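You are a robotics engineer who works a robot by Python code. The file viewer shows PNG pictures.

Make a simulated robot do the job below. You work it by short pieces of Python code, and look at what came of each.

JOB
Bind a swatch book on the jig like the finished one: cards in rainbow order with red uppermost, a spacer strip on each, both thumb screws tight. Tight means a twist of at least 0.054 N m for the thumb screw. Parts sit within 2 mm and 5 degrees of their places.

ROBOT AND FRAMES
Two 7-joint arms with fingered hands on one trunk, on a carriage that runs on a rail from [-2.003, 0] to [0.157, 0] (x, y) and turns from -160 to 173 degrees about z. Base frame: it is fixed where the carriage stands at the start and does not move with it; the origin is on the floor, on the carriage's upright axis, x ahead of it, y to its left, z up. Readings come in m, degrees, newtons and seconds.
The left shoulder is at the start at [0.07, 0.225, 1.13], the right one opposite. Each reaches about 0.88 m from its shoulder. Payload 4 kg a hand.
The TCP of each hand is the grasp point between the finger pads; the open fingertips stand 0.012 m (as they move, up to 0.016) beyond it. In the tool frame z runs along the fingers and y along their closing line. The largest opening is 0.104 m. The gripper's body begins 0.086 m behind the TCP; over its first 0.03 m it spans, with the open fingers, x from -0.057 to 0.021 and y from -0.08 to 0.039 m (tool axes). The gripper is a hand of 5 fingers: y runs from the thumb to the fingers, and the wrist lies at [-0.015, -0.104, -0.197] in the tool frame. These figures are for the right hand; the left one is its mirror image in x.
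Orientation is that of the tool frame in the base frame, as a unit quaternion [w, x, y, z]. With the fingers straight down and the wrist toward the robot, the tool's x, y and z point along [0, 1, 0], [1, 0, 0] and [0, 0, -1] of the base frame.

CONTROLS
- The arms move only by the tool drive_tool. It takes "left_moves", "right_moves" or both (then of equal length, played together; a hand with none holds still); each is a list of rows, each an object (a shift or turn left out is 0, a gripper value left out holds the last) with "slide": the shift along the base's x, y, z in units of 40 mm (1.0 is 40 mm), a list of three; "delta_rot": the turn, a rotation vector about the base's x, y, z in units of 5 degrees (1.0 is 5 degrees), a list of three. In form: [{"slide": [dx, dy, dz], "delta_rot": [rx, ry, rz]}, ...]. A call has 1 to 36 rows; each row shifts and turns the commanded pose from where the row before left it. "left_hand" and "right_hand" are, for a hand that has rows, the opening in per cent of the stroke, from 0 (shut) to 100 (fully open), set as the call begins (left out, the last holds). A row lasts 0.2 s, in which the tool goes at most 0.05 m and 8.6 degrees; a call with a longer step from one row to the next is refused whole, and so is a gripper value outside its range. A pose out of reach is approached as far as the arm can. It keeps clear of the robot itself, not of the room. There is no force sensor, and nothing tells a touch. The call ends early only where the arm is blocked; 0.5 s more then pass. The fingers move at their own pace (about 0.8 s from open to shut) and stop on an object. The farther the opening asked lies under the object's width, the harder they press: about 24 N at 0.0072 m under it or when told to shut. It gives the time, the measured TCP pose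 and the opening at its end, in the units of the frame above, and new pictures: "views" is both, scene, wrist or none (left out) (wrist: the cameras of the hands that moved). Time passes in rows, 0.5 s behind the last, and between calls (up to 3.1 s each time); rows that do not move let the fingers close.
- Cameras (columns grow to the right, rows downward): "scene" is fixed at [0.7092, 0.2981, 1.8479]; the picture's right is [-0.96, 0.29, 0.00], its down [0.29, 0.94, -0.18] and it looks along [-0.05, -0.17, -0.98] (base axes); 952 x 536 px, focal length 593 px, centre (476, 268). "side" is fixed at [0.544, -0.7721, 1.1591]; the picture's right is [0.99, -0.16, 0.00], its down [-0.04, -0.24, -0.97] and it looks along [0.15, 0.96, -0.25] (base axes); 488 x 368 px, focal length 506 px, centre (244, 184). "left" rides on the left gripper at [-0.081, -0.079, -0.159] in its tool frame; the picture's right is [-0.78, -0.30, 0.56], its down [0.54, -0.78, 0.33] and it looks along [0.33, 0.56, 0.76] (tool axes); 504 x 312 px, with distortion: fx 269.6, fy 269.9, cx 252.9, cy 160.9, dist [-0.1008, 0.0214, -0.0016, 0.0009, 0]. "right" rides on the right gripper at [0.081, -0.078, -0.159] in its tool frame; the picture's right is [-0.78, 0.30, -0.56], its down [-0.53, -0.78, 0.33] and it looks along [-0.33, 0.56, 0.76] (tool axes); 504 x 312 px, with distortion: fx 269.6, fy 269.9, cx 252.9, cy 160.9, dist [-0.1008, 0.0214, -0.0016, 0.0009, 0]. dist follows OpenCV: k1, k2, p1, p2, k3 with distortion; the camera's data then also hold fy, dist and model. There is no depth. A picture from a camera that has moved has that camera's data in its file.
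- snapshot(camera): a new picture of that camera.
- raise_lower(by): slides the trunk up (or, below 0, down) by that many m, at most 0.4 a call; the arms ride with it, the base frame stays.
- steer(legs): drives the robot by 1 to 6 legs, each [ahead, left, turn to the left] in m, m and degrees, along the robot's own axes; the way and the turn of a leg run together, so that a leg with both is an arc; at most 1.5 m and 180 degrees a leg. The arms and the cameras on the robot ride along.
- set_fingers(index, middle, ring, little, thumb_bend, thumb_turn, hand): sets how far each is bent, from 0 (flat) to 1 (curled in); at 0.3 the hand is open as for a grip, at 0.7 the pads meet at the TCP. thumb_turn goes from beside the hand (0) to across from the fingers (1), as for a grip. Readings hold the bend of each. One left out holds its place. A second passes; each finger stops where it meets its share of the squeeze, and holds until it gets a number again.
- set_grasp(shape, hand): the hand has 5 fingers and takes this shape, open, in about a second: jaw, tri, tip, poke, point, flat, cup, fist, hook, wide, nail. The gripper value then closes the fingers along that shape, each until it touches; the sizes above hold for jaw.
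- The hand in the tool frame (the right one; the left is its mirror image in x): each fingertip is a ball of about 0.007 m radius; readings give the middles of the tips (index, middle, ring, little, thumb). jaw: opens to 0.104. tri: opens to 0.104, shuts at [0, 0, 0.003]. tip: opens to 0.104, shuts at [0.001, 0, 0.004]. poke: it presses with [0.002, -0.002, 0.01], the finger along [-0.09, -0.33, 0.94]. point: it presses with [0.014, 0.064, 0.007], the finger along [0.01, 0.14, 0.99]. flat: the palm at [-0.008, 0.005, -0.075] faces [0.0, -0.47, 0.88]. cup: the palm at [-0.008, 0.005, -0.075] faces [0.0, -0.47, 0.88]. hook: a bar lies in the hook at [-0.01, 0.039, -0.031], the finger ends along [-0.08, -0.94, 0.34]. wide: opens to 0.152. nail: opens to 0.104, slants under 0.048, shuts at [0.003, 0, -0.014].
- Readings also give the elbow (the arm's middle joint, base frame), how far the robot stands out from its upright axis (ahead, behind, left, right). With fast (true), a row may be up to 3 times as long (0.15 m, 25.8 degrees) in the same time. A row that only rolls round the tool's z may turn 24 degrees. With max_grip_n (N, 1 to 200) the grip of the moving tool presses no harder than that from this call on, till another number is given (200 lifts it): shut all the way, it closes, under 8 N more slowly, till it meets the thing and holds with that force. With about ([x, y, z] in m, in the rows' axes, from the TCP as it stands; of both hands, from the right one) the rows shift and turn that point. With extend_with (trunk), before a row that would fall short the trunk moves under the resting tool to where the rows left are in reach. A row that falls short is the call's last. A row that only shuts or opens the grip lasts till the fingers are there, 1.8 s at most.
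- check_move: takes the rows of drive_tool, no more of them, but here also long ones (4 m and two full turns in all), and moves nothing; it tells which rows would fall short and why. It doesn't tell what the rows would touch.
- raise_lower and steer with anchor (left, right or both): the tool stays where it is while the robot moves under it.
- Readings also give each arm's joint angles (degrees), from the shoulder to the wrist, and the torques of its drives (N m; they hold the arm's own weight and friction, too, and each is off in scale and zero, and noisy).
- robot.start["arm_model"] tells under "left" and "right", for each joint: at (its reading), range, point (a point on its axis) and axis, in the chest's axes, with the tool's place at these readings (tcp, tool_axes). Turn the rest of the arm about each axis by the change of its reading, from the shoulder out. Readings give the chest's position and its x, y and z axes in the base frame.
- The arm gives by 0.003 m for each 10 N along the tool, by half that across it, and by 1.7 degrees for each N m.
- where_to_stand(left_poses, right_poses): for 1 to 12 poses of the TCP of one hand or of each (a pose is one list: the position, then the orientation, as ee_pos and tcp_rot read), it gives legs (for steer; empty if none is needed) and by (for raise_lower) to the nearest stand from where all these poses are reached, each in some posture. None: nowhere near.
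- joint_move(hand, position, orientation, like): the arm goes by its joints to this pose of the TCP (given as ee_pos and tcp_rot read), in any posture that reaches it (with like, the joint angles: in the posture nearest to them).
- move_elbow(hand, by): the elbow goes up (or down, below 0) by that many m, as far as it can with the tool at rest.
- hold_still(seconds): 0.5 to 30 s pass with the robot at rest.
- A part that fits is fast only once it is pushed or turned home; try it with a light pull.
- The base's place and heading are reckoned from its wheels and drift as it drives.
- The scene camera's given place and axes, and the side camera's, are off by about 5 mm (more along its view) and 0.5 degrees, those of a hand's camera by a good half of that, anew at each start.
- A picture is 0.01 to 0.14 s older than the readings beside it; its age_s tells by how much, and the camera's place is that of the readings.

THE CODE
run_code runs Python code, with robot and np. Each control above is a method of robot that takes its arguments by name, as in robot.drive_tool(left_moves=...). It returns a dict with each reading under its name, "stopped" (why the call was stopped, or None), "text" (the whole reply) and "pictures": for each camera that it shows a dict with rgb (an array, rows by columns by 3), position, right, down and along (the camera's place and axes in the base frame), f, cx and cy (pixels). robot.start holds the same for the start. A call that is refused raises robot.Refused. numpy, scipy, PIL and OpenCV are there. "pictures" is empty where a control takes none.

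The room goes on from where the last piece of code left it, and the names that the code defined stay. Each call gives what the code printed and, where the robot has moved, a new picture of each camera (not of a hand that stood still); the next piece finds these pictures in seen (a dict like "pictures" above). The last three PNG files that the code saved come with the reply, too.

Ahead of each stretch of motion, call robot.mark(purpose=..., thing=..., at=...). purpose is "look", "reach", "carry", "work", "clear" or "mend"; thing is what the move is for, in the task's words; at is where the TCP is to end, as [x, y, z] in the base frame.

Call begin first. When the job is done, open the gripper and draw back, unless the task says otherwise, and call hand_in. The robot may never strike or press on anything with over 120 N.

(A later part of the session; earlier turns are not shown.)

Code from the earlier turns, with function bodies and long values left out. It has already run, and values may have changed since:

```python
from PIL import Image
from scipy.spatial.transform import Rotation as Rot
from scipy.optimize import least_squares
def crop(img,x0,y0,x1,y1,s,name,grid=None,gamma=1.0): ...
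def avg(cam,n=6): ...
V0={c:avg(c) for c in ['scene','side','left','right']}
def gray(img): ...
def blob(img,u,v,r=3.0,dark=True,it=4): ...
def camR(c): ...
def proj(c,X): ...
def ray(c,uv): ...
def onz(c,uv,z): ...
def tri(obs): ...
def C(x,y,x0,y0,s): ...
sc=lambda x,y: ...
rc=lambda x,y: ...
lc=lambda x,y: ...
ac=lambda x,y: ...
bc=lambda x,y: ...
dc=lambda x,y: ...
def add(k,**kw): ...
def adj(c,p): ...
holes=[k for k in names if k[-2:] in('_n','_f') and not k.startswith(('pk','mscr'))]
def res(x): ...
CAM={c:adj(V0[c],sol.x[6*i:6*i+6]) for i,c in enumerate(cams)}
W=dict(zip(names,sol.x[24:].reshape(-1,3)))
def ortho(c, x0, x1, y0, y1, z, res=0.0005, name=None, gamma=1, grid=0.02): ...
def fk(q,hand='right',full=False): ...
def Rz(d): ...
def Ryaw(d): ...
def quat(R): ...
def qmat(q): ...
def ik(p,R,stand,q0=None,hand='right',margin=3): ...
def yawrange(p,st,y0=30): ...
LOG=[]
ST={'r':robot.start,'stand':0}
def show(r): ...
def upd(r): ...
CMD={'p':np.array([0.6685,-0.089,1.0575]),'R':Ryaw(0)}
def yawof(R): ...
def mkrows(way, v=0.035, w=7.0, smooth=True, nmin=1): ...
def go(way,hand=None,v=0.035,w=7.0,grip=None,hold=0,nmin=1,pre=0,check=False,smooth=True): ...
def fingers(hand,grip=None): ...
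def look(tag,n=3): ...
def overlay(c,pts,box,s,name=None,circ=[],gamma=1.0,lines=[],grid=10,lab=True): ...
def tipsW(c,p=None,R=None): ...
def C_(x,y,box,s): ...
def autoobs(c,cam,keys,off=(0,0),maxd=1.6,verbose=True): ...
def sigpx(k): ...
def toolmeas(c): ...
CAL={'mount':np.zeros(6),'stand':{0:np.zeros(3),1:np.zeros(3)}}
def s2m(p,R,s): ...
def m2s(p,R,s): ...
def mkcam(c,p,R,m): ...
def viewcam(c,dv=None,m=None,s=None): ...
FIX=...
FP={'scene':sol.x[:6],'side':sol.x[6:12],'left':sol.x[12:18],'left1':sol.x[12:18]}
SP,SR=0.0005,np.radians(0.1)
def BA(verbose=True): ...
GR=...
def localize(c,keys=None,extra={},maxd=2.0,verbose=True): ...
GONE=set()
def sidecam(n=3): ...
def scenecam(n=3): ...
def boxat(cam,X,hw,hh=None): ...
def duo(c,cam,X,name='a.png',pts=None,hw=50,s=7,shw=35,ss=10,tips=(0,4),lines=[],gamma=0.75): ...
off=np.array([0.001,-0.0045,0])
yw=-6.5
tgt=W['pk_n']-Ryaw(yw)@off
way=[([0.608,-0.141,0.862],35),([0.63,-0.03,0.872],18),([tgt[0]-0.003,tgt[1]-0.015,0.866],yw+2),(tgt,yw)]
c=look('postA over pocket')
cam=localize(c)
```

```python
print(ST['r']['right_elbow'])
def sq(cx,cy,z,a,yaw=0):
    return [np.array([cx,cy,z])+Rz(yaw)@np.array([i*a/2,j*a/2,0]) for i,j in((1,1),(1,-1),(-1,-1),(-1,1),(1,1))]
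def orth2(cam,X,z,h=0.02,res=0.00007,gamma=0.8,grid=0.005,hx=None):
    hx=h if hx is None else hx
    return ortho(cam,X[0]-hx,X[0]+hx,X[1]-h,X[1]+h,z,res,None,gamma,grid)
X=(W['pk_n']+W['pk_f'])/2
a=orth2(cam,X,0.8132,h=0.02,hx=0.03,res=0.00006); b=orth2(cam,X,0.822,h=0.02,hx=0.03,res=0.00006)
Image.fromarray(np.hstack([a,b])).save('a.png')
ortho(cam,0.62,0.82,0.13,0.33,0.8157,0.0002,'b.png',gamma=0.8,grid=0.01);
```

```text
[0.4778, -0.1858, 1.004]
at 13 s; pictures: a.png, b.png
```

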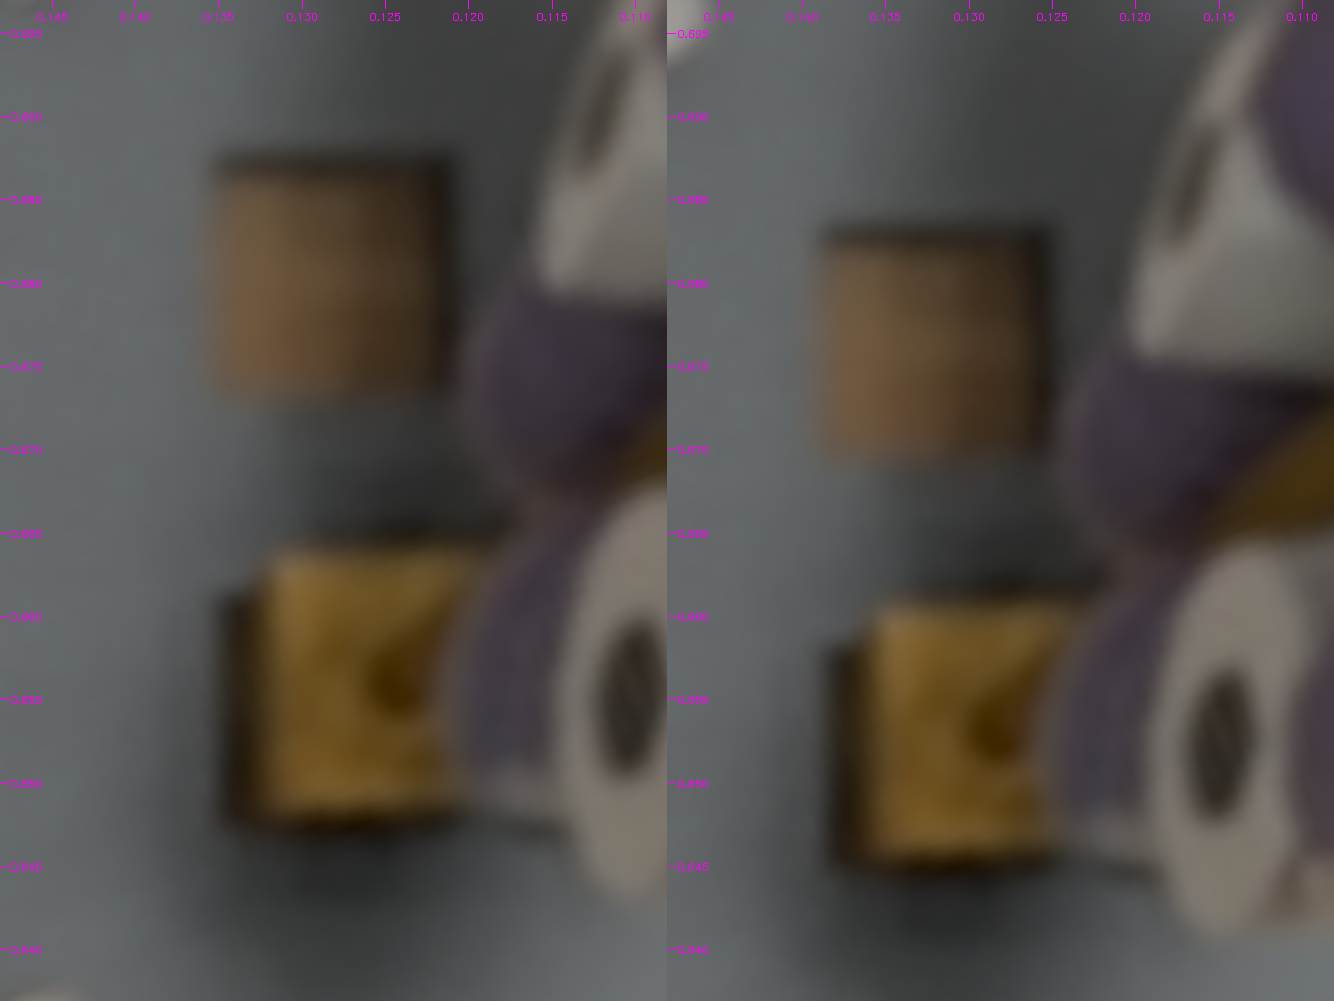

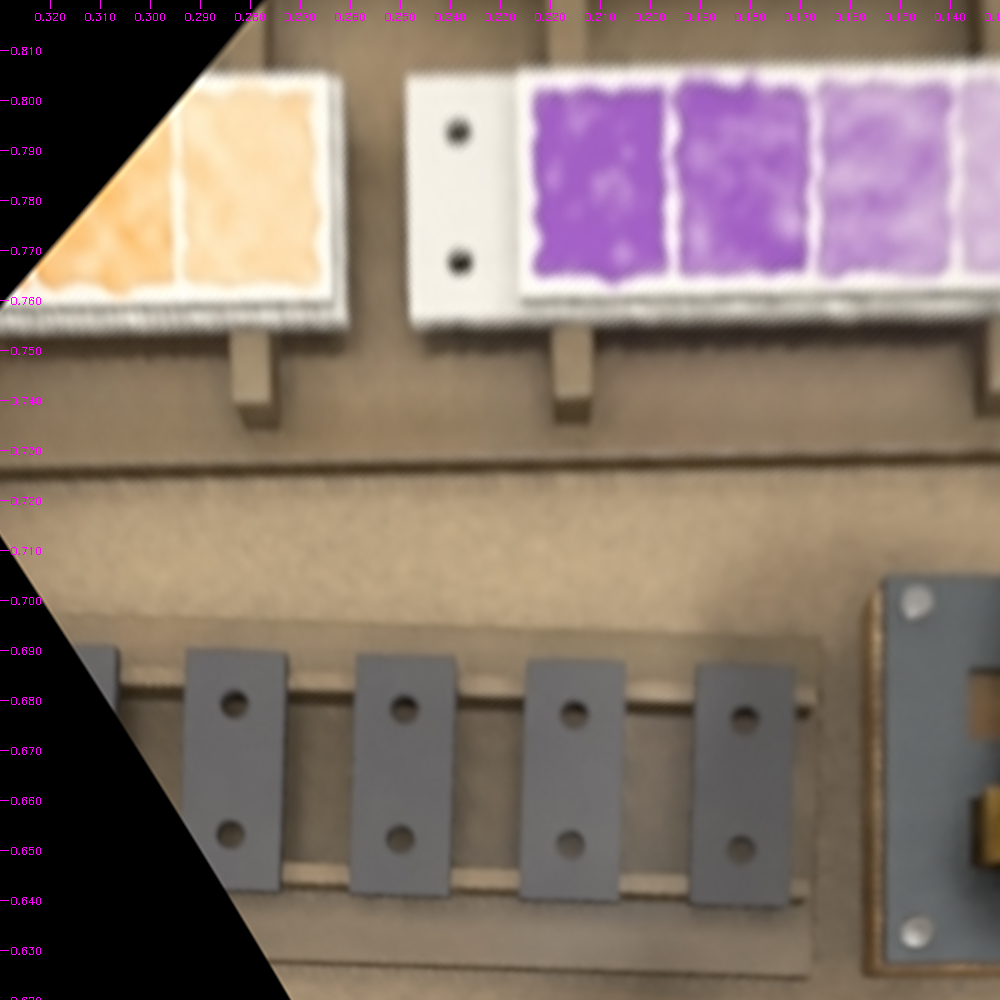

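```python
from scipy.ndimage import map_coordinates, gaussian_filter1d
def samp(cam,X,img):
    X=np.array(X); uv=proj(cam,X.reshape(-1,3)); return map_coordinates(img,[uv[:,1],uv[:,0]],order=3,mode='nearest').reshape(X.shape[:-1])
def edge(cam,img,A,B,z,half=0.002,sign=1,n=12,verbose=True):
    # edge near the segment A-B; value rises (sign=1) toward the left of A->B
    A=np.array(A[:2],float);B=np.array(B[:2],float); d=(B-A)/np.linalg.norm(B-A); nr=np.array([-d[1],d[0]])
    t=np.linspace(0,1,n); s=np.arange(-half,half,0.00005)
    XY=A+t[:,None,None]*(B-A)+s[None,:,None]*nr
    v=samp(cam,np.concatenate([XY,np.full(XY.shape[:2]+(1,),z)],2),img)
    g=sign*gaussian_filter1d(v,4,axis=1,order=1,mode='nearest'); w=np.clip(g-0.6*g.max(1,keepdims=True),0,None); o=(w*s).sum(1)/np.maximum(w.sum(1),1e-9)
    L=np.linalg.norm(B-A); k,b0=np.polyfit((t-0.5)*L,o,1); mid=(A+B)/2+b0*nr; ang=np.degrees(np.arctan2(d[1],d[0])+np.arctan(k))
    if verbose: print('edge mid',mid,'ang %.2f'%ang,'rms mm %.2f'%(1000*np.std(o-k*(t-0.5)*L)))
    return mid,ang
Yl=cam['rgb'][:,:,0]-cam['rgb'][:,:,2]; G=gray(cam['rgb'])
for img in (Yl,G):
    edge(cam,img,(0.6607,0.1335),(0.6607,0.125),0.822,sign=-1)
    edge(cam,img,(0.6457,0.1335),(0.6457,0.127),0.822,sign=1)
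    edge(cam,img,(0.648,0.1358),(0.657,0.1358),0.822,sign=-1)
print('pocket')
edge(cam,G,(0.6878,0.134),(0.6878,0.122),0.8132,sign=1)
edge(cam,Yl,(0.674,0.1354),(0.685,0.1354),0.8132,sign=-1)
edge(cam,Yl,(0.6728,0.134),(0.6728,0.125),0.8132,sign=1)
edge(cam,G,(0.675,0.1205),(0.686,0.1205),0.8132,sign=-1)
edge(cam,G,(0.648,0.135),(0.660,0.135),0.8132,sign=1,half=0.0015)
edge(cam,G,(0.635,0.153),(0.70,0.153),0.8132,sign=-1,half=0.0015)
sd=dict(CAM['side']); sd['rgb']=LOG[5]['side']
overlay(sd,{},(210,210,255,255),20,'a.png',lines=[sq(0.6537,0.128,0.822,0.014),sq(0.6803,0.128,0.8132,0.015),[[0.6537,0.128,0.822],[0.6537,0.128,0.863]]],gamma=0.8)
overlay(cam,{},(205,180,270,245),14,'b.png',lines=[sq(0.6537,0.128,0.822,0.014),sq(0.6803,0.128,0.8132,0.015),[[0.6537,0.128,0.822],[0.6537,0.128,0.863]]],gamma=0.7);
```

```text
edge mid [0.6605 0.1293] ang -85.91 rms mm 0.06
edge mid [0.6458 0.1303] ang -88.63 rms mm 0.02
edge mid [0.6525 0.1357] ang 1.46 rms mm 0.07
edge mid [0.6606 0.1293] ang -88.47 rms mm 0.04
edge mid [0.646  0.1303] ang -87.99 rms mm 0.04
edge mid [0.6525 0.1357] ang -1.08 rms mm 0.03
pocket
edge mid [0.688 0.128] ang -90.51 rms mm 0.04
edge mid [0.6795 0.1353] ang 0.08 rms mm 0.06
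edge mid [0.6733 0.1295] ang -90.08 rms mm 0.05
edge mid [0.6805 0.1205] ang 1.49 rms mm 0.13
edge mid [0.654  0.1351] ang 0.16 rms mm 0.05
edge mid [0.6675 0.1528] ang 1.25 rms mm 0.68
at 13 s; pictures: a.png, b.png
```

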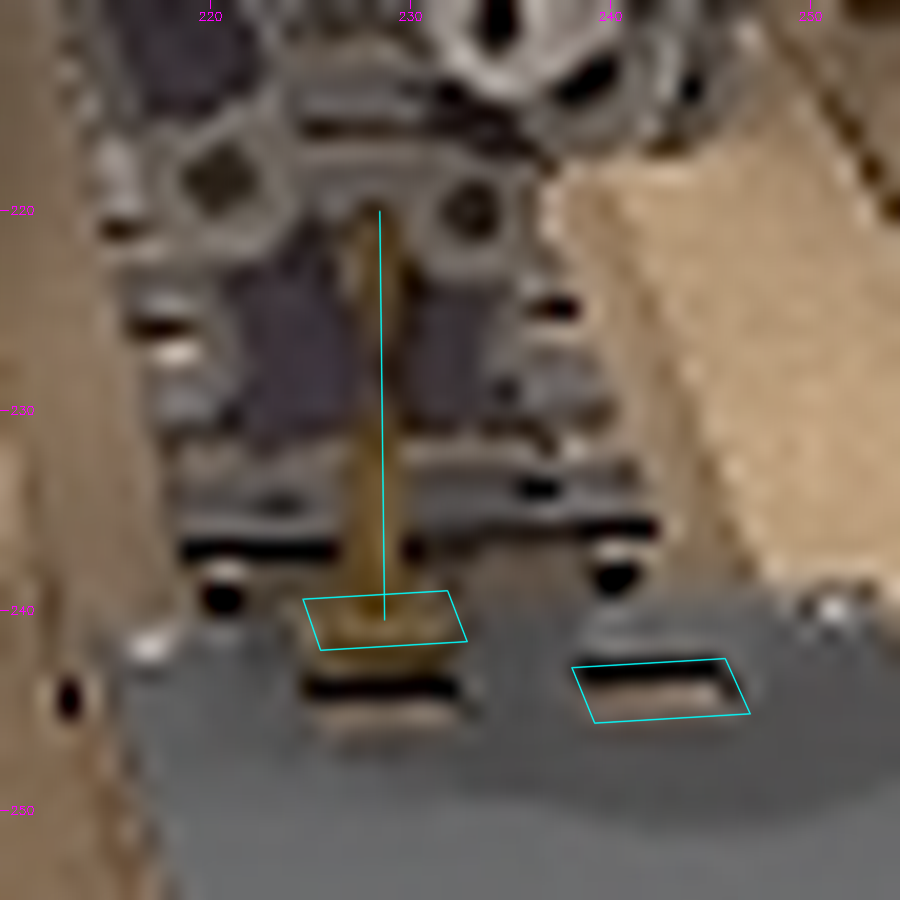

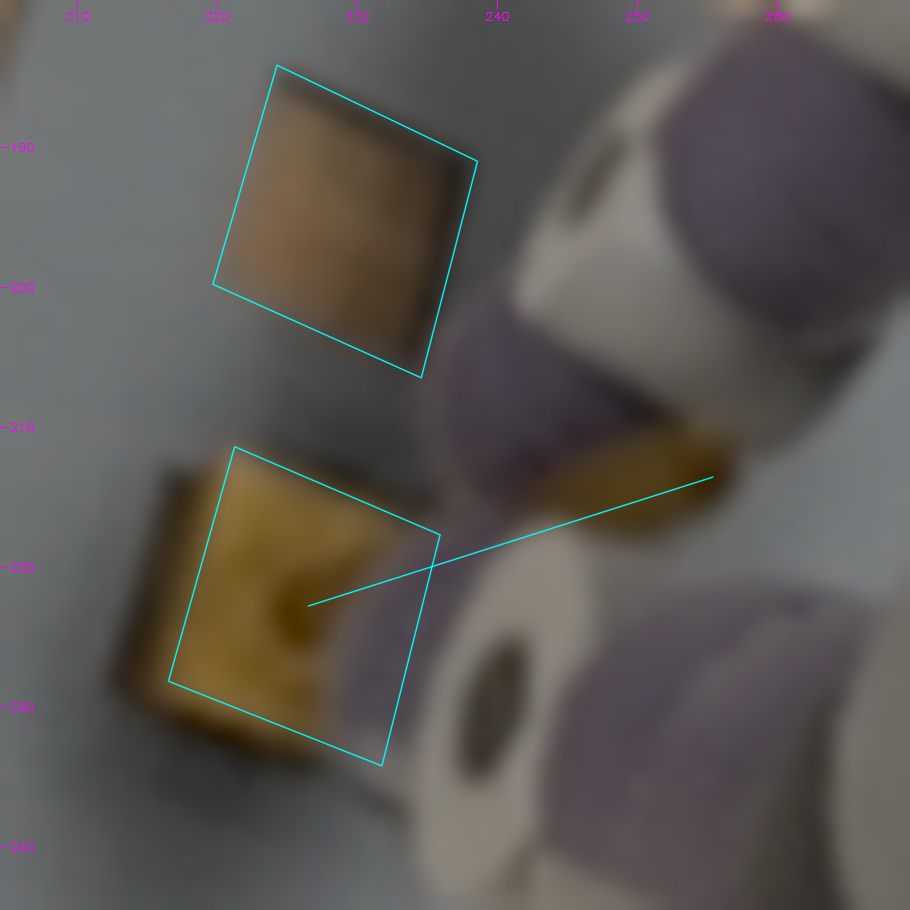

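```python
W['pk_n']=np.array([0.6545,0.1277,0.8132]); W['pk_f']=np.array([0.6806,0.1279,0.8132])
def nudge(d,dyaw=0,about=None,**kw):
    p=CMD['p']+np.array(d,float); R=Rz(dyaw)@CMD['R']
    if about is not None:
        a=np.array([about[0],about[1],0])-np.array([CMD['p'][0],CMD['p'][1],0]); p=p+a-Rz(dyaw)@a
    return go((p,R),**kw)
nudge([0.0009,-0.0003,-0.0058],-1.3,about=(0.6535,0.128),nmin=2)
c=look('postA at rim'); cam=localize(c); zb=0.822+cam['tp'][2]-0.8514; print(zb)
Yl=cam['rgb'][:,:,0]-cam['rgb'][:,:,2]; G=gray(cam['rgb'])
for img in (Yl,G):
    edge(cam,img,(0.6615,0.1335),(0.6615,0.125),zb,sign=-1)
    edge(cam,img,(0.6467,0.1335),(0.6467,0.127),zb,sign=1)
    edge(cam,img,(0.649,0.1355),(0.658,0.1355),zb,sign=-1)
edge(cam,G,(0.6878,0.134),(0.6878,0.122),0.8132,sign=1)
edge(cam,Yl,(0.674,0.1354),(0.685,0.1354),0.8132,sign=-1)
overlay(cam,{},(205,180,270,245),14,'b.png',lines=[sq(*W['pk_n'][:2],zb,0.014),sq(*W['pk_f'],0.0148)],gamma=0.7);
```

```text
t 13.3 stop None p [0.6591 0.1264 0.8464] yaw -7.95 tilt 0.01 0.16 w 0.0 q [49.6, -3.1, -77.7, 84.9, 10.9, -95.2, 83.9] chest [0.1567, 0.0002, 1.2295]
   rows 2 meas-cmd mm [0.0341 0.348  1.2   ]
look 6 postA at rim
 loc postA at rim {'blue_f': [-0.0, 0.1], 'blue_n': [-0.1, -0.1], 'green_f': [-0.1, -0.2], 'green_n': [-0.1, -0.2], 'j_lf': [-0.4, 0.6], 'j_ln': [0.6, -0.7], 'j_rn': [0.2, -0.2], 'red_f': [-0.0, 0.1], 'red_n': [-0.1, -0.2], 's0_f': [0.0, 0.4], 's0_n': [-0.2, 0.3], 's1_f': [0.1, 0.3], 's1_n': [-0.2, -0.0], 's2_f': [0.0, 0.0], 's2_n': [-0.2, 0.0], 's3_f': [0.5, -0.4], 'violet_f': [0.3, 0.1], 'violet_n': [0.3, -0.2]}
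   dv [ 0.07  0.31 -0.25] [0.09 0.02 0.08] tcp(map) [0.6592 0.1266 0.8457] true-cmd [0.1 0.6 0.5] [ 0.19 -0.01  0.02]
0.8162560333722534
edge mid [0.6621 0.1293] ang -88.15 rms mm 0.05
edge mid [0.6471 0.1303] ang -92.38 rms mm 0.06
edge mid [0.6535 0.1356] ang -0.21 rms mm 0.03
edge mid [0.6622 0.1293] ang -90.74 rms mm 0.07
edge mid [0.6472 0.1303] ang -93.82 rms mm 0.14
edge mid [0.6535 0.1351] ang 0.30 rms mm 0.07
edge mid [0.6875 0.128 ] ang -89.99 rms mm 0.07
edge mid [0.6795 0.1353] ang -1.16 rms mm 0.05
at 13 s; pictures: scene, right, side, b.png
```

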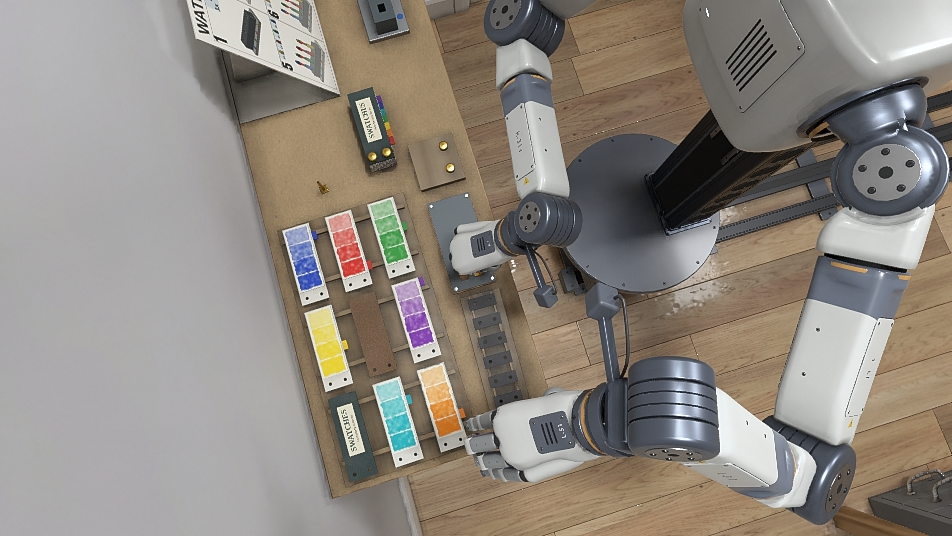

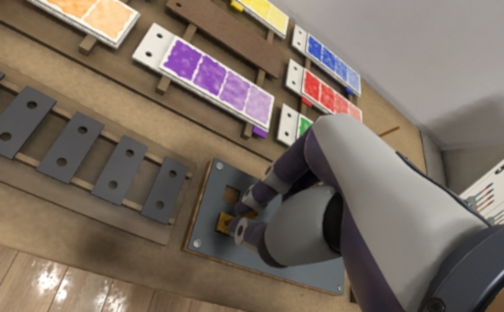

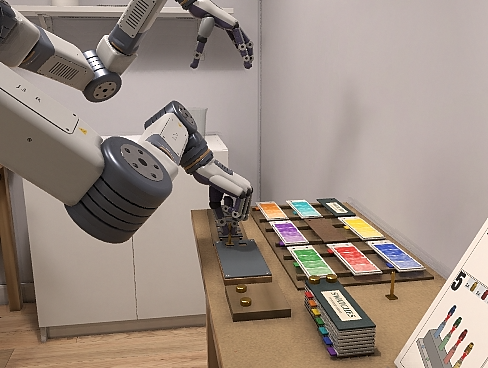

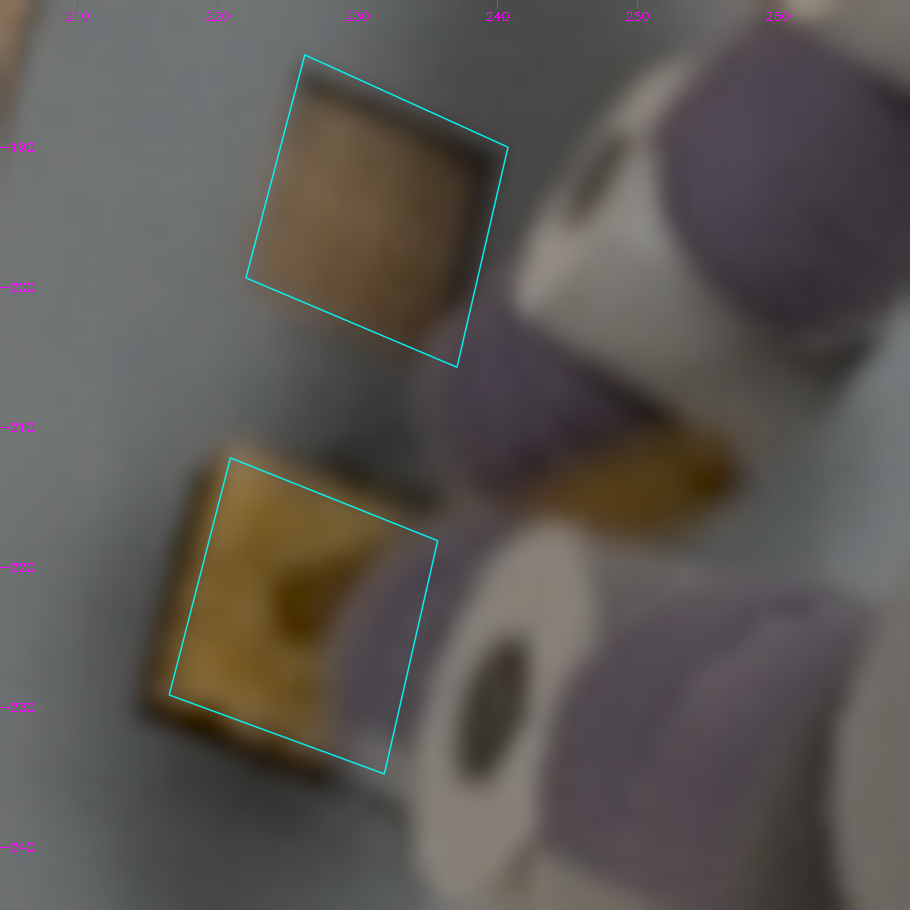

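```python
def circfit(cam,X,rad,it=3,n=24,span=0.0018):
    X=np.array(X,float).copy(); th=np.linspace(0,2*np.pi,n,endpoint=False); D=np.c_[np.cos(th),np.sin(th),0*th]
    rs=np.arange(max(rad-span,0.0003),rad+span+0.0006,0.0001)
    if 'spl' not in cam:
        from scipy.ndimage import spline_filter
        cam['spl']=[spline_filter(cam['rgb'][:,:,k].astype(float)) for k in range(3)]
    for i in range(it):
        Pn=X+rs[None,:,None]*D[:,None,:]; uv=proj(cam,Pn.reshape(-1,3))
        v=np.stack([map_coordinates(s,[uv[:,1],uv[:,0]],order=3,mode='nearest',prefilter=False).reshape(n,-1) for s in cam['spl']],2)
        g=np.linalg.norm(gaussian_filter1d(v,2,axis=1,order=1,mode='nearest'),axis=2)*np.exp(-((rs-rad)/0.0022)**2)
        w=np.clip(g-0.7*g.max(1,keepdims=True),0,None); r=(w*rs).sum(1)/np.maximum(w.sum(1),1e-12); wt=np.sqrt(g.max(1)/g.max(1).mean())
        A=np.c_[D[:,:2],np.ones(n)]; ww=wt.copy()
        for j in range(4):
            s=np.linalg.lstsq(A*ww[:,None],r*ww,rcond=None)[0]; e=r-A@s; ww=wt/np.sqrt(1+(e/0.0002)**2)
        X[:2]+=s[:2]
    return X,s[2],np.sqrt(np.mean(np.minimum(e**2,1e-6))),np.median(g.max(1))
def autoobs2(c,cam,keys,maxd=0.0022,verbose=False):
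    out={}
    for k in keys:
        if (W[k]-cam['position'])@cam['R'][:,2]<0.05: continue
        u=proj(cam,W[k])[0]; D=np.linalg.norm(W[k]-cam['position']); q=(W[k]-cam['position'])@cam['R']
        if abs(q[0]/q[2])>1.15 or abs(q[1]/q[2])>0.72 or not(8<u[0]<495 and 8<u[1]<303): continue
        if (k[0]=='s' or k.startswith('j_')) and D<0.33:
            X,r,e,con=circfit(cam,W[k],0.003 if k[0]=='j' else 0.0028)
            ok=np.linalg.norm(X-W[k])<maxd and 0.0022<r<0.0037 and e<0.00033 and con>0.8
            if verbose: print(k,np.round(1000*(X-W[k]),2),'r %.2f e %.2f con %.1f'%(r*1000,e*1000,con),ok)
            if ok: out[k]=proj(cam,X)[0]
        elif k[0]!='s': out.update(autoobs(c,cam,[k],maxd=2.0,verbose=False))
    return out
def sigpx(k,near=False): 
    if k[0]=='s' and k in holes: return 0.15 if near else 0.35
    if k in holes: return 0.13
    if k.startswith('j_'): return 0.2 if near else 0.35
    if k.startswith('P'): return 0.2
    return 0.4
LMK=lambda:[k for k in W if (k in holes or k.startswith('j_')) and k not in GONE]
for i in (3,4,5,6):
    print(LOG[i]['tag']); LOG[i]['obs']=autoobs2(LOG[i],viewcam(LOG[i]),LMK(),verbose=i>4)
# views close by get the tighter weight
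_s=sigpx
src_note='near views use tighter weights'
def wts(c,ks):
    near='cmd_p' in c and c['cmd_p'][2]<0.95
    return np.array([_s(k,near) for k in ks])[:,None]
def BA(verbose=True):
    views=[c for c in LOG if c.get('obs')]; nm=list(W); ix={k:i for i,k in enumerate(nm)}; fx=list(FIX); sts=sorted(CAL['stand'])
    x0=np.r_[CAL['mount'],np.concatenate([CAL['stand'][s] for s in sts]),np.concatenate([FP[k] for k in fx]),np.concatenate([c.get('dv',np.zeros(6)) for c in views]),np.array([W[k] for k in nm]).ravel()]
    o1=6;o2=o1+3*len(sts);o3=o2+6*len(fx);o4=o3+6*len(views); Xi=x0[o4:].copy()
    blocks=[]
    def lm(ks): return [o4+3*ix[k]+j for k in ks for j in range(3)]
    blocks.append((lambda x:np.r_[x[:3]/0.002,x[3:6]/np.radians(0.3)],list(range(6))))
    for i,s in enumerate(sts):
        sg=np.array([1e-5,1e-5,1e-5]) if s==1 else np.array([0.004,0.004,0.007])
        blocks.append((lambda x,i=i,sg=sg:x[o1+3*i:o1+3*i+3]/sg,list(range(o1+3*i,o1+3*i+3))))
    for i,k in enumerate(fx):
        c,ob,sp,sr=FIX[k]; ks=list(ob); idx=[ix[q] for q in ks]; U=np.array([ob[q] for q in ks]); w=wts(c,ks)
        def f(x,i=i,c=c,idx=idx,U=U,w=w,sp=sp,sr=sr):
            p=x[o2+6*i:o2+6*i+6]; return np.r_[((proj(adj(c,p),x[o4:].reshape(-1,3)[idx])-U)/w).ravel(),p[:3]/sp,p[3:]/np.radians(sr)]
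        blocks.append((f,list(range(o2+6*i,o2+6*i+6))+lm(ks)))
    for i,c in enumerate(views):
        ob=c['obs']; ks=list(ob); idx=[ix[q] for q in ks]; U=np.array([ob[q] for q in ks]); w=wts(c,ks); j=sts.index(c['stand'])
        def f(x,i=i,c=c,idx=idx,U=U,w=w,j=j):
            dv=x[o3+6*i:o3+6*i+6]; cam=viewcam(c,dv,x[:6],x[o1+3*j:o1+3*j+3])
            return np.r_[((proj(cam,x[o4:].reshape(-1,3)[idx])-U)/w).ravel(),dv[:3]/SP,dv[3:]/SR]
        blocks.append((f,list(range(6))+list(range(o1+3*j,o1+3*j+3))+list(range(o3+6*i,o3+6*i+6))+lm(ks)))
    for grp in GR:
        idx=[ix[k] for k in grp]
        blocks.append((lambda x,idx=idx:(x[o4:].reshape(-1,3)[idx,2]-x[o4:].reshape(-1,3)[idx,2].mean())/0.00015,[o4+3*i+2 for i in idx]))
    x=x0.copy()
    for it in range(5):
        H=np.zeros((len(x),len(x))); g=np.zeros(len(x)); cost=0;n=0
        for f,vs in blocks:
            r=f(x); J=np.zeros((len(r),len(vs)))
            for j,v in enumerate(vs):
                x[v]+=1e-6; J[:,j]=(f(x)-r)/1e-6; x[v]-=1e-6
            w=1/np.sqrt(1+(r/2)**2); H[np.ix_(vs,vs)]+=J.T@(J*w[:,None]); g[vs]+=J.T@(w*r); cost+=(w*r*r).sum(); n+=len(r)
        I=np.arange(o4,len(x)); H[I,I]+=1/0.01**2; g[I]+=(x[o4:]-Xi)/0.01**2
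        dx=-np.linalg.solve(H,g); x+=dx
        if np.abs(dx).max()<2e-5: break
    sd=np.sqrt(np.diag(np.linalg.inv(H)))
    CAL['mount']=x[:6].copy()
    for i,s in enumerate(sts): CAL['stand'][s]=x[o1+3*i:o1+3*i+3].copy()
    for i,k in enumerate(fx): FP[k]=x[o2+6*i:o2+6*i+6].copy(); CAM[k]=adj(FIX[k][0],FP[k])
    for i,c in enumerate(views): c['dv']=x[o3+6*i:o3+6*i+6].copy()
    for k in nm: W[k]=x[o4+3*ix[k]:o4+3*ix[k]+3].copy()
    print('cost',round(cost),'n',n,'par',len(x),'mount mm',x[:3]*1000,'deg',np.degrees(x[3:6]),'sd',sd[:3]*1000); print('stands',CAL['stand'])
    if verbose:
        for c in views[-verbose if verbose is not True else 0:]:
            cam=viewcam(c); e=np.array([proj(cam,W[k])[0]-u for k,u in c['obs'].items()])
            print(c['tag'],len(e),'dv',np.round(c['dv'][:3]*1000,2),np.round(np.degrees(c['dv'][3:]),2),'rms %.2f'%np.sqrt((e**2).mean()),'true-cmd',np.round(1000*(m2s(cam['tp'],cam['tR'],CAL['stand'][c['stand']])[0]-c['cmd_p']),1))
BA()
for i in (5,6):
    cam=viewcam(LOG[i]); zb=0.8015+cam['tp'][2]-viewcam(LOG[4])['tp'][2]; zj=W['j_ln'][2]-0.0003; print(cam['tp'],zb,zj)
    Yl=cam['rgb'][:,:,0]-cam['rgb'][:,:,2]; G=gray(cam['rgb'])
    edge(cam,G,(0.661,0.1335),(0.661,0.125),zb,sign=-1)
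    edge(cam,G,(0.6465,0.1335),(0.6465,0.127),zb,sign=1)
    edge(cam,Yl,(0.649,0.1355),(0.658,0.1355),zb,sign=-1)
    edge(cam,G,(0.6878,0.134),(0.6878,0.122),zj,sign=1)
    edge(cam,Yl,(0.6728,0.134),(0.6728,0.125),zj,sign=1)
    edge(cam,Yl,(0.674,0.1354),(0.685,0.1354),zj,sign=-1)
```

```text
at postA
postA pinched
postA over pocket
j_lf [ 1.29 -0.34  0.  ] r 3.03 e 0.13 con 5.1 True
j_ln [ 0.8  -0.37  0.  ] r 2.93 e 0.14 con 5.9 True
j_rf [ 0.13 -0.57  0.  ] r 2.86 e 0.55 con 0.2 False
j_rn [ 0.31 -0.03  0.  ] r 1.97 e 0.20 con 3.5 False
s0_f [-0.09  0.16  0.  ] r 2.84 e 0.05 con 3.4 True
s0_n [0.13 0.16 0.  ] r 2.90 e 0.04 con 3.0 True
s1_f [-0.21  0.15  0.  ] r 2.81 e 0.03 con 4.8 True
s1_n [-0.06 -0.04  0.  ] r 2.89 e 0.05 con 4.5 True
s2_f [-0.19 -0.08  0.  ] r 2.79 e 0.05 con 5.3 True
s2_n [-0.02 -0.18  0.  ] r 2.86 e 0.03 con 5.4 True
s3_f [-0.31 -0.18  0.  ] r 2.75 e 0.04 con 6.8 True
s3_n [-0.12 -0.15  0.  ] r 2.84 e 0.03 con 6.9 True
postA at rim
j_lf [ 0.91 -0.18  0.  ] r 3.07 e 0.10 con 4.5 True
j_ln [ 0.28 -0.32  0.  ] r 2.96 e 0.13 con 5.9 True
j_rf [-0.25 -0.3   0.  ] r 2.90 e 0.40 con 0.3 False
j_rn [0.09 0.36 0.  ] r 2.08 e 0.16 con 3.3 False
s0_f [-0.52  0.26  0.  ] r 2.80 e 0.06 con 3.7 True
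s0_n [-0.33  0.25  0.  ] r 2.91 e 0.09 con 2.8 True
s1_f [-0.63  0.17  0.  ] r 2.80 e 0.04 con 4.9 True
s1_n [-0.46  0.15  0.  ] r 2.87 e 0.04 con 4.9 True
s2_f [-0.59  0.04  0.  ] r 2.80 e 0.03 con 5.9 True
s2_n [-0.49 -0.11  0.  ] r 2.88 e 0.03 con 5.9 True
s3_f [-0.69 -0.04  0.  ] r 2.76 e 0.03 con 6.8 True
cost 101 n 554 par 213 mount mm [-0.1946  0.9042 -0.9519] deg [ 0.0106 -0.1815  0.1962] sd [0.8786 0.8418 1.0821]
stands {0: array([ 0.0001, -0.0009, -0.0003]), 1: array([-0.,  0.,  0.])}
start 26 dv [ 0.   -0.01  0.43] [ 0.02 -0.05 -0.  ] rms 0.21 true-cmd [-0.2  0.4  0.5]
after steer 19 dv [ 0.09 -0.18  0.19] [-0.01 -0.03 -0.06] rms 0.17 true-cmd [ 0.3 -0.4  1.3]
over postA 12 dv [ 0.4   0.2  -0.38] [-0.05  0.03  0.  ] rms 0.14 true-cmd [ 0.7  0.3 -0.6]
at postA 2 dv [-0.3  -0.01  0.02] [ 0.   -0.03  0.02] rms 0.12 true-cmd [-0.  -0.7  0.1]
postA pinched 2 dv [-0.07 -0.02 -0.07] [-0.01 -0.    0.01] rms 0.02 true-cmd [ 0.4 -0.8  0.1]
postA over pocket 19 dv [-0.83  0.24  0.04] [ 0.02  0.02 -0.02] rms 0.06 true-cmd [-0.3  0.1  0.5]
postA at rim 17 dv [ 0.57 -0.19 -0.15] [0.06 0.02 0.04] rms 0.06 true-cmd [0.6 0.1 0.6]
[0.6579 0.1266 0.8515] 0.8219560253399514 0.8142742544504524
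edge mid [0.6608 0.1293] ang -88.51 rms mm 0.03
edge mid [0.6462 0.1303] ang -87.97 rms mm 0.04
edge mid [0.6535 0.1351] ang 1.57 rms mm 0.06
edge mid [0.6877 0.128 ] ang -90.50 rms mm 0.04
edge mid [0.6731 0.1295] ang -90.00 rms mm 0.05
edge mid [0.6795 0.1351] ang -0.07 rms mm 0.07
[0.6597 0.1261 0.8458] 0.816167113158156 0.8142742544504524
edge mid [0.6626 0.1293] ang -90.70 rms mm 0.03
edge mid [0.6478 0.1303] ang -92.16 rms mm 0.09
edge mid [0.6535 0.1349] ang -0.27 rms mm 0.02
edge mid [0.6877 0.128 ] ang -89.90 rms mm 0.07
edge mid [0.673  0.1295] ang -90.98 rms mm 0.06
edge mid [0.6795 0.135 ] ang -0.94 rms mm 0.04
at 13 s; pictures: none, as the robot has not moved
```

```python
def localize(c,keys=None,extra={},verbose=True):
    c['dv']=np.zeros(6); keys=LMK() if keys is None else keys
    for rep in range(2):
        cam=viewcam(c); ob=autoobs2(c,cam,keys); ob.update(extra)
        for it in range(3):
            ks=list(ob)
            if not ks: break
            X=np.array([W[k] for k in ks]); U=np.array([ob[k] for k in ks]); w=wts(c,ks)*1.2
            s=least_squares(lambda dv:np.r_[((proj(viewcam(c,dv),X)-U)/w).ravel(),dv[:3]/SP,dv[3:]/SR],np.zeros(6),loss='soft_l1',x_scale=1e-3)
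            c['dv']=s.x; e=np.linalg.norm(proj(viewcam(c),X)-U,axis=1)/w[:,0]
            bad=[k for k,q in zip(ks,e) if q>3.5 and k not in extra]
            if not bad: break
            for k in bad: ob.pop(k)
    c['obs']=ob; cam=viewcam(c); p,R=m2s(cam['tp'],cam['tR'],CAL['stand'][c['stand']])
    if verbose:
        e=np.array([proj(cam,W[k])[0]-u for k,u in ob.items()]+[[0,0]])
        print(' loc',c['tag'],' '.join(ob),'rms %.2f'%np.sqrt((e**2).mean()))
        print('   tcp(map)',cam['tp'],'true-cmd',np.round(1000*(p-c['cmd_p']),1),np.round(Rot.from_matrix(R@c['cmd_R'].T).as_rotvec(degrees=True),2))
    return cam
p=CMD['p'].copy(); R=Rz(0.5)@CMD['R']
go([(p+[-0.0009,0,-0.0003],R),(p+[-0.0009,0,-0.0036],R)],v=0.0015)
c=look('postA down'); cam=localize(c); zb=0.8015+cam['tp'][2]-viewcam(LOG[4])['tp'][2]; zj=0.8132; print(zb)
Yl=cam['rgb'][:,:,0]-cam['rgb'][:,:,2]; G=gray(cam['rgb'])
edge(cam,Yl,(0.6618,0.1335),(0.6618,0.125),zb,sign=-1)
edge(cam,Yl,(0.6475,0.1335),(0.6475,0.127),zb,sign=1)
edge(cam,Yl,(0.649,0.135),(0.658,0.135),zb,sign=-1)
a=overlay(cam,{},(205,180,270,245),11,None,lines=[sq(0.6546,0.1273,zj,0.0148),sq(0.6807,0.1275,zj,0.0148)],gamma=0.7)
b=overlay(sidecam(),{},(205,205,270,270),11,None,gamma=0.8)
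Image.fromarray(np.hstack([a,b])).save('a.png')
```

```text
t 14.6 stop None p [0.659  0.1266 0.8438] yaw -7.22 tilt 0.17 0.15 w 0.0 q [54.7, -2.1, -84.0, 84.7, 17.1, -93.1, 89.3] chest [0.1565, -0.0004, 1.2296]
   rows 4 meas-cmd mm [0.8341 0.548  2.2   ]
look 7 postA down
 loc postA down blue_f blue_n green_f green_n j_lf j_ln j_rn red_f red_n s0_f s0_n s1_f s1_n s2_f s2_n s3_f violet_f violet_n rms 0.10
   tcp(map) [0.659  0.1265 0.8431] true-cmd [0.9 0.5 1.5] [0.1  0.06 0.02]
0.8134735661045343
edge mid [0.6619 0.1293] ang -86.86 rms mm 0.12
edge mid [0.6475 0.1303] ang -90.60 rms mm 0.04
edge mid [0.6535 0.1347] ang 1.55 rms mm 0.04
at 15 s; pictures: scene, right, side, a.png
```

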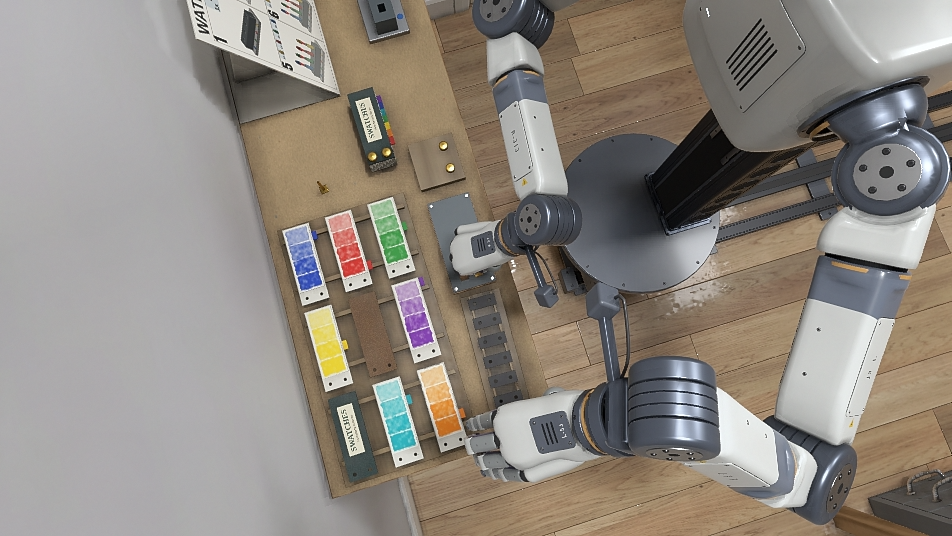

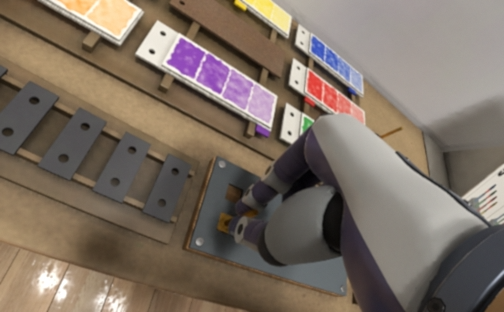

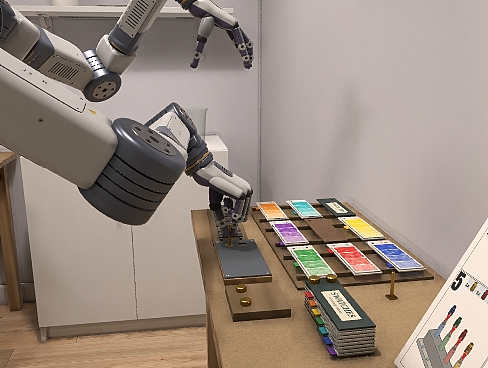

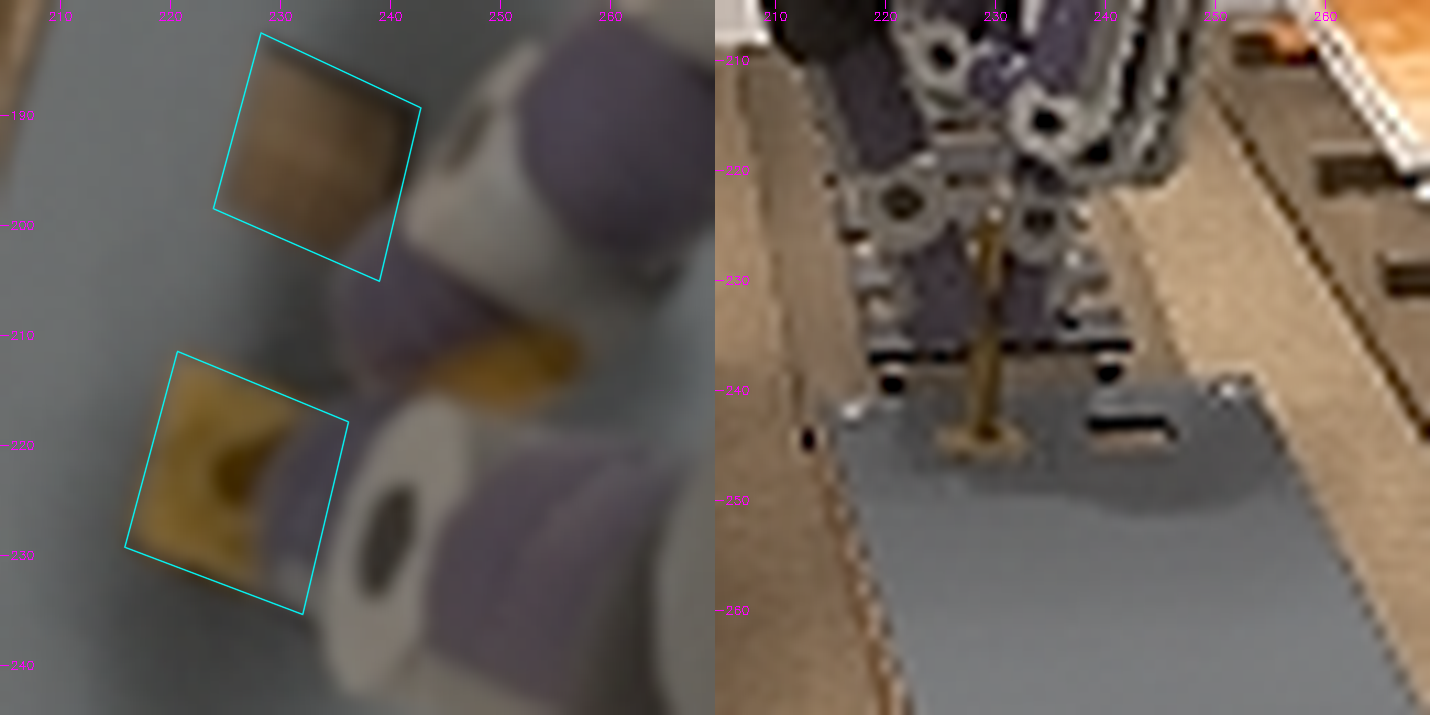

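```python
robot.mark(purpose='clear',thing='first binding post',at=[0.659,0.126,0.885])
r=fingers(22)
c=look('postA released'); cam=localize(c)
a=overlay(cam,{},(205,180,270,245),11,None,lines=[sq(0.6546,0.1273,zj,0.0148),sq(0.6807,0.1275,zj,0.0148),[[0.6546,0.1273,zj],[0.6546,0.1273,zj+0.0412]]],gamma=0.7)
b=overlay(sidecam(),{},(205,205,270,270),11,None,gamma=0.8,lines=[[[0.6546,0.1273,zj],[0.6546,0.1273,zj+0.0412]]])
Image.fromarray(np.hstack([a,b])).save('a.png')
p=CMD['p']
way=[(p+[0,0,0.04],-7),([0.76,0.02,0.905],22),([0.8785,-0.101,0.885],55)]
go(way,check=True)
```

```text
t 16.1 stop None p [0.6593 0.1265 0.8433] yaw -7.22 tilt 0.17 0.15 w 0.0236 q [54.6, -2.1, -84.0, 84.6, 17.1, -93.0, 89.3] chest [0.1567, -0.0004, 1.2296]
   tips [[-0.0002, 0.0191, 0.0041], [-0.0084, -0.0039, -0.048], [-0.0244, -0.0062, -0.057], [-0.0369, -0.0074, -0.0629], [-0.0001, -0.0193, 0.0033]] [0.6, 0.93, 0.96, 0.97, 0.61, 1.0]
look 8 postA released
 loc postA released blue_f blue_n green_f green_n j_lf j_ln j_rn red_f red_n s0_f s0_n s1_f s1_n s2_f s2_n s3_f violet_f violet_n rms 0.09
   tcp(map) [0.6594 0.1264 0.8424] true-cmd [1.2 0.3 0.8] [ 0.11  0.05 -0.03]
every row is in reach
right fingertips at the last pose, as now bent (base frame): [[0.89, -0.086, 0.882], [0.884, -0.11, 0.934], [0.896, -0.121, 0.943], [0.905, -0.129, 0.949], [0.868, -0.118, 0.883]]
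at 16 s; pictures: scene, right, side, a.png
```

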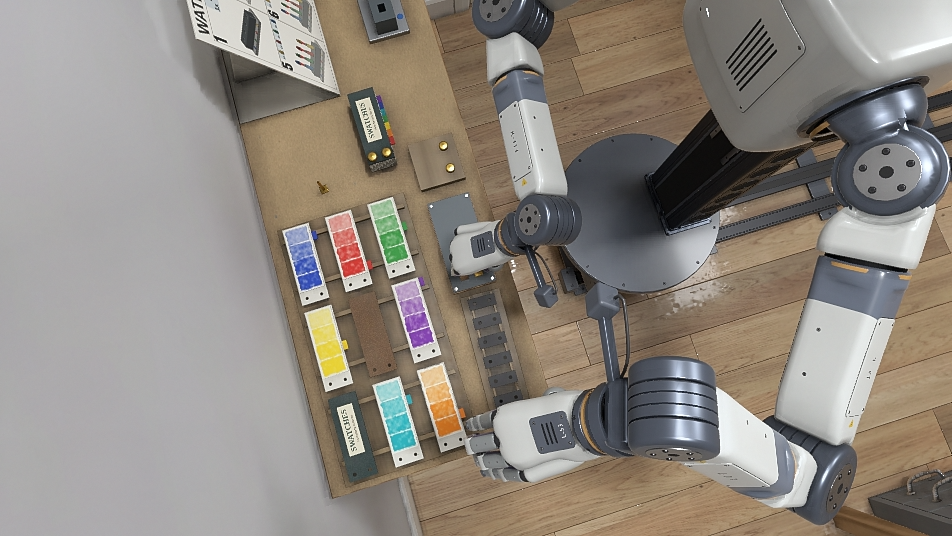

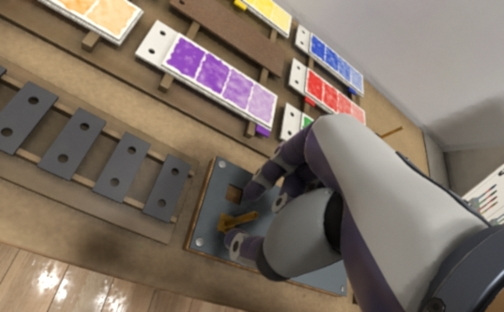

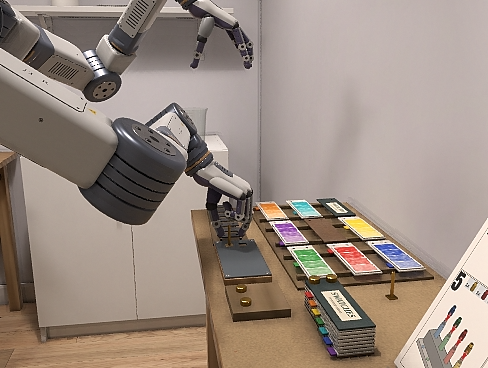

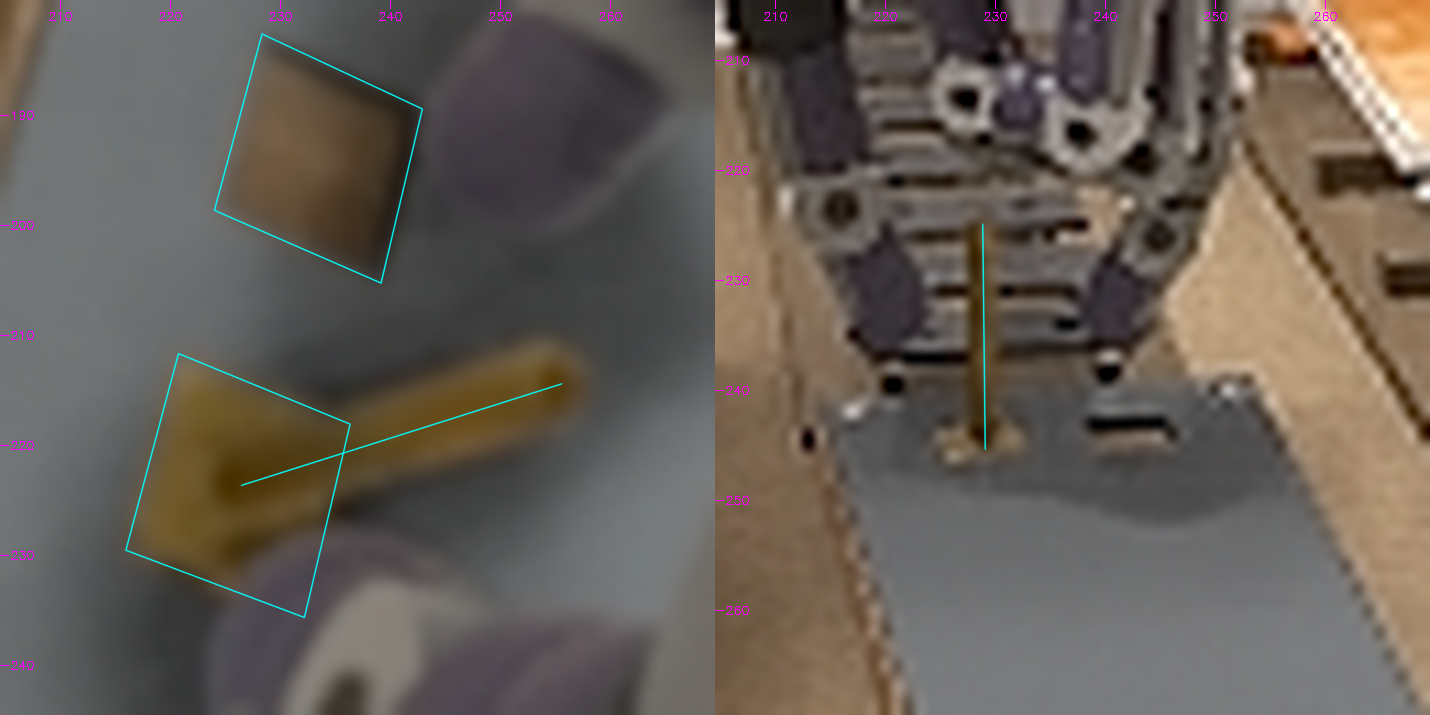

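```python
cs=CAM['scene']; b0=onz(cs,(340,95),0.80); print(b0)
d=ray(cs,(196,37))[0]; t=(b0[1]-cs['position'][1])/d[1]; print('sign top corner',cs['position']+t*d)
print(tri([(cs,(196,37)),(CAM['right'] if 'right' in CAM else V0['right'],(395,50))]))
W['Pn']=np.array([0.6546,0.1273,0.8544])
robot.mark(purpose='reach',thing='second binding post',at=[0.8785,-0.101,0.831])
p=CMD['p']
way=[(p+[0,0,0.04],-7),([0.76,0.03,0.90],22),([0.8785,-0.101,0.875],56)]
go(way)
c=look('over postB'); cam=localize(c)
duo(c,cam,W['postB_top']+[0,0,-0.005],pts={k:W[k] for k in('postB_top','postB_bot')})
x,y,_=W['postB_bot']; ortho(cam,x-0.02,x+0.02,y-0.02,y+0.02,0.8015,0.00005,'b.png',grid=0.005,gamma=0.7);
```

```text
[ 0.8033 -0.2709  0.8   ]
sign top corner [ 0.9523 -0.2709  1.0665]
[ 0.9534 -0.2727  1.0632]
t 19.1 stop None p [ 0.879  -0.1005  0.875 ] yaw 55.92 tilt -0.22 0.07 w 0.0238 q [68.2, 17.4, -69.2, 44.0, 89.1, -54.0, -40.5] chest [0.1565, 0.0004, 1.228]
   rows 13 meas-cmd mm [0.5 0.5 0. ]
look 9 over postB
 loc over postB blue_f blue_n green_f green_n red_f red_n rms 0.04
   tcp(map) [ 0.8795 -0.0991  0.8758] true-cmd [1.  1.9 0.8] [ 0.18 -0.01 -0.13]
at 19 s; pictures: scene, right, side, a.png, b.png
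```

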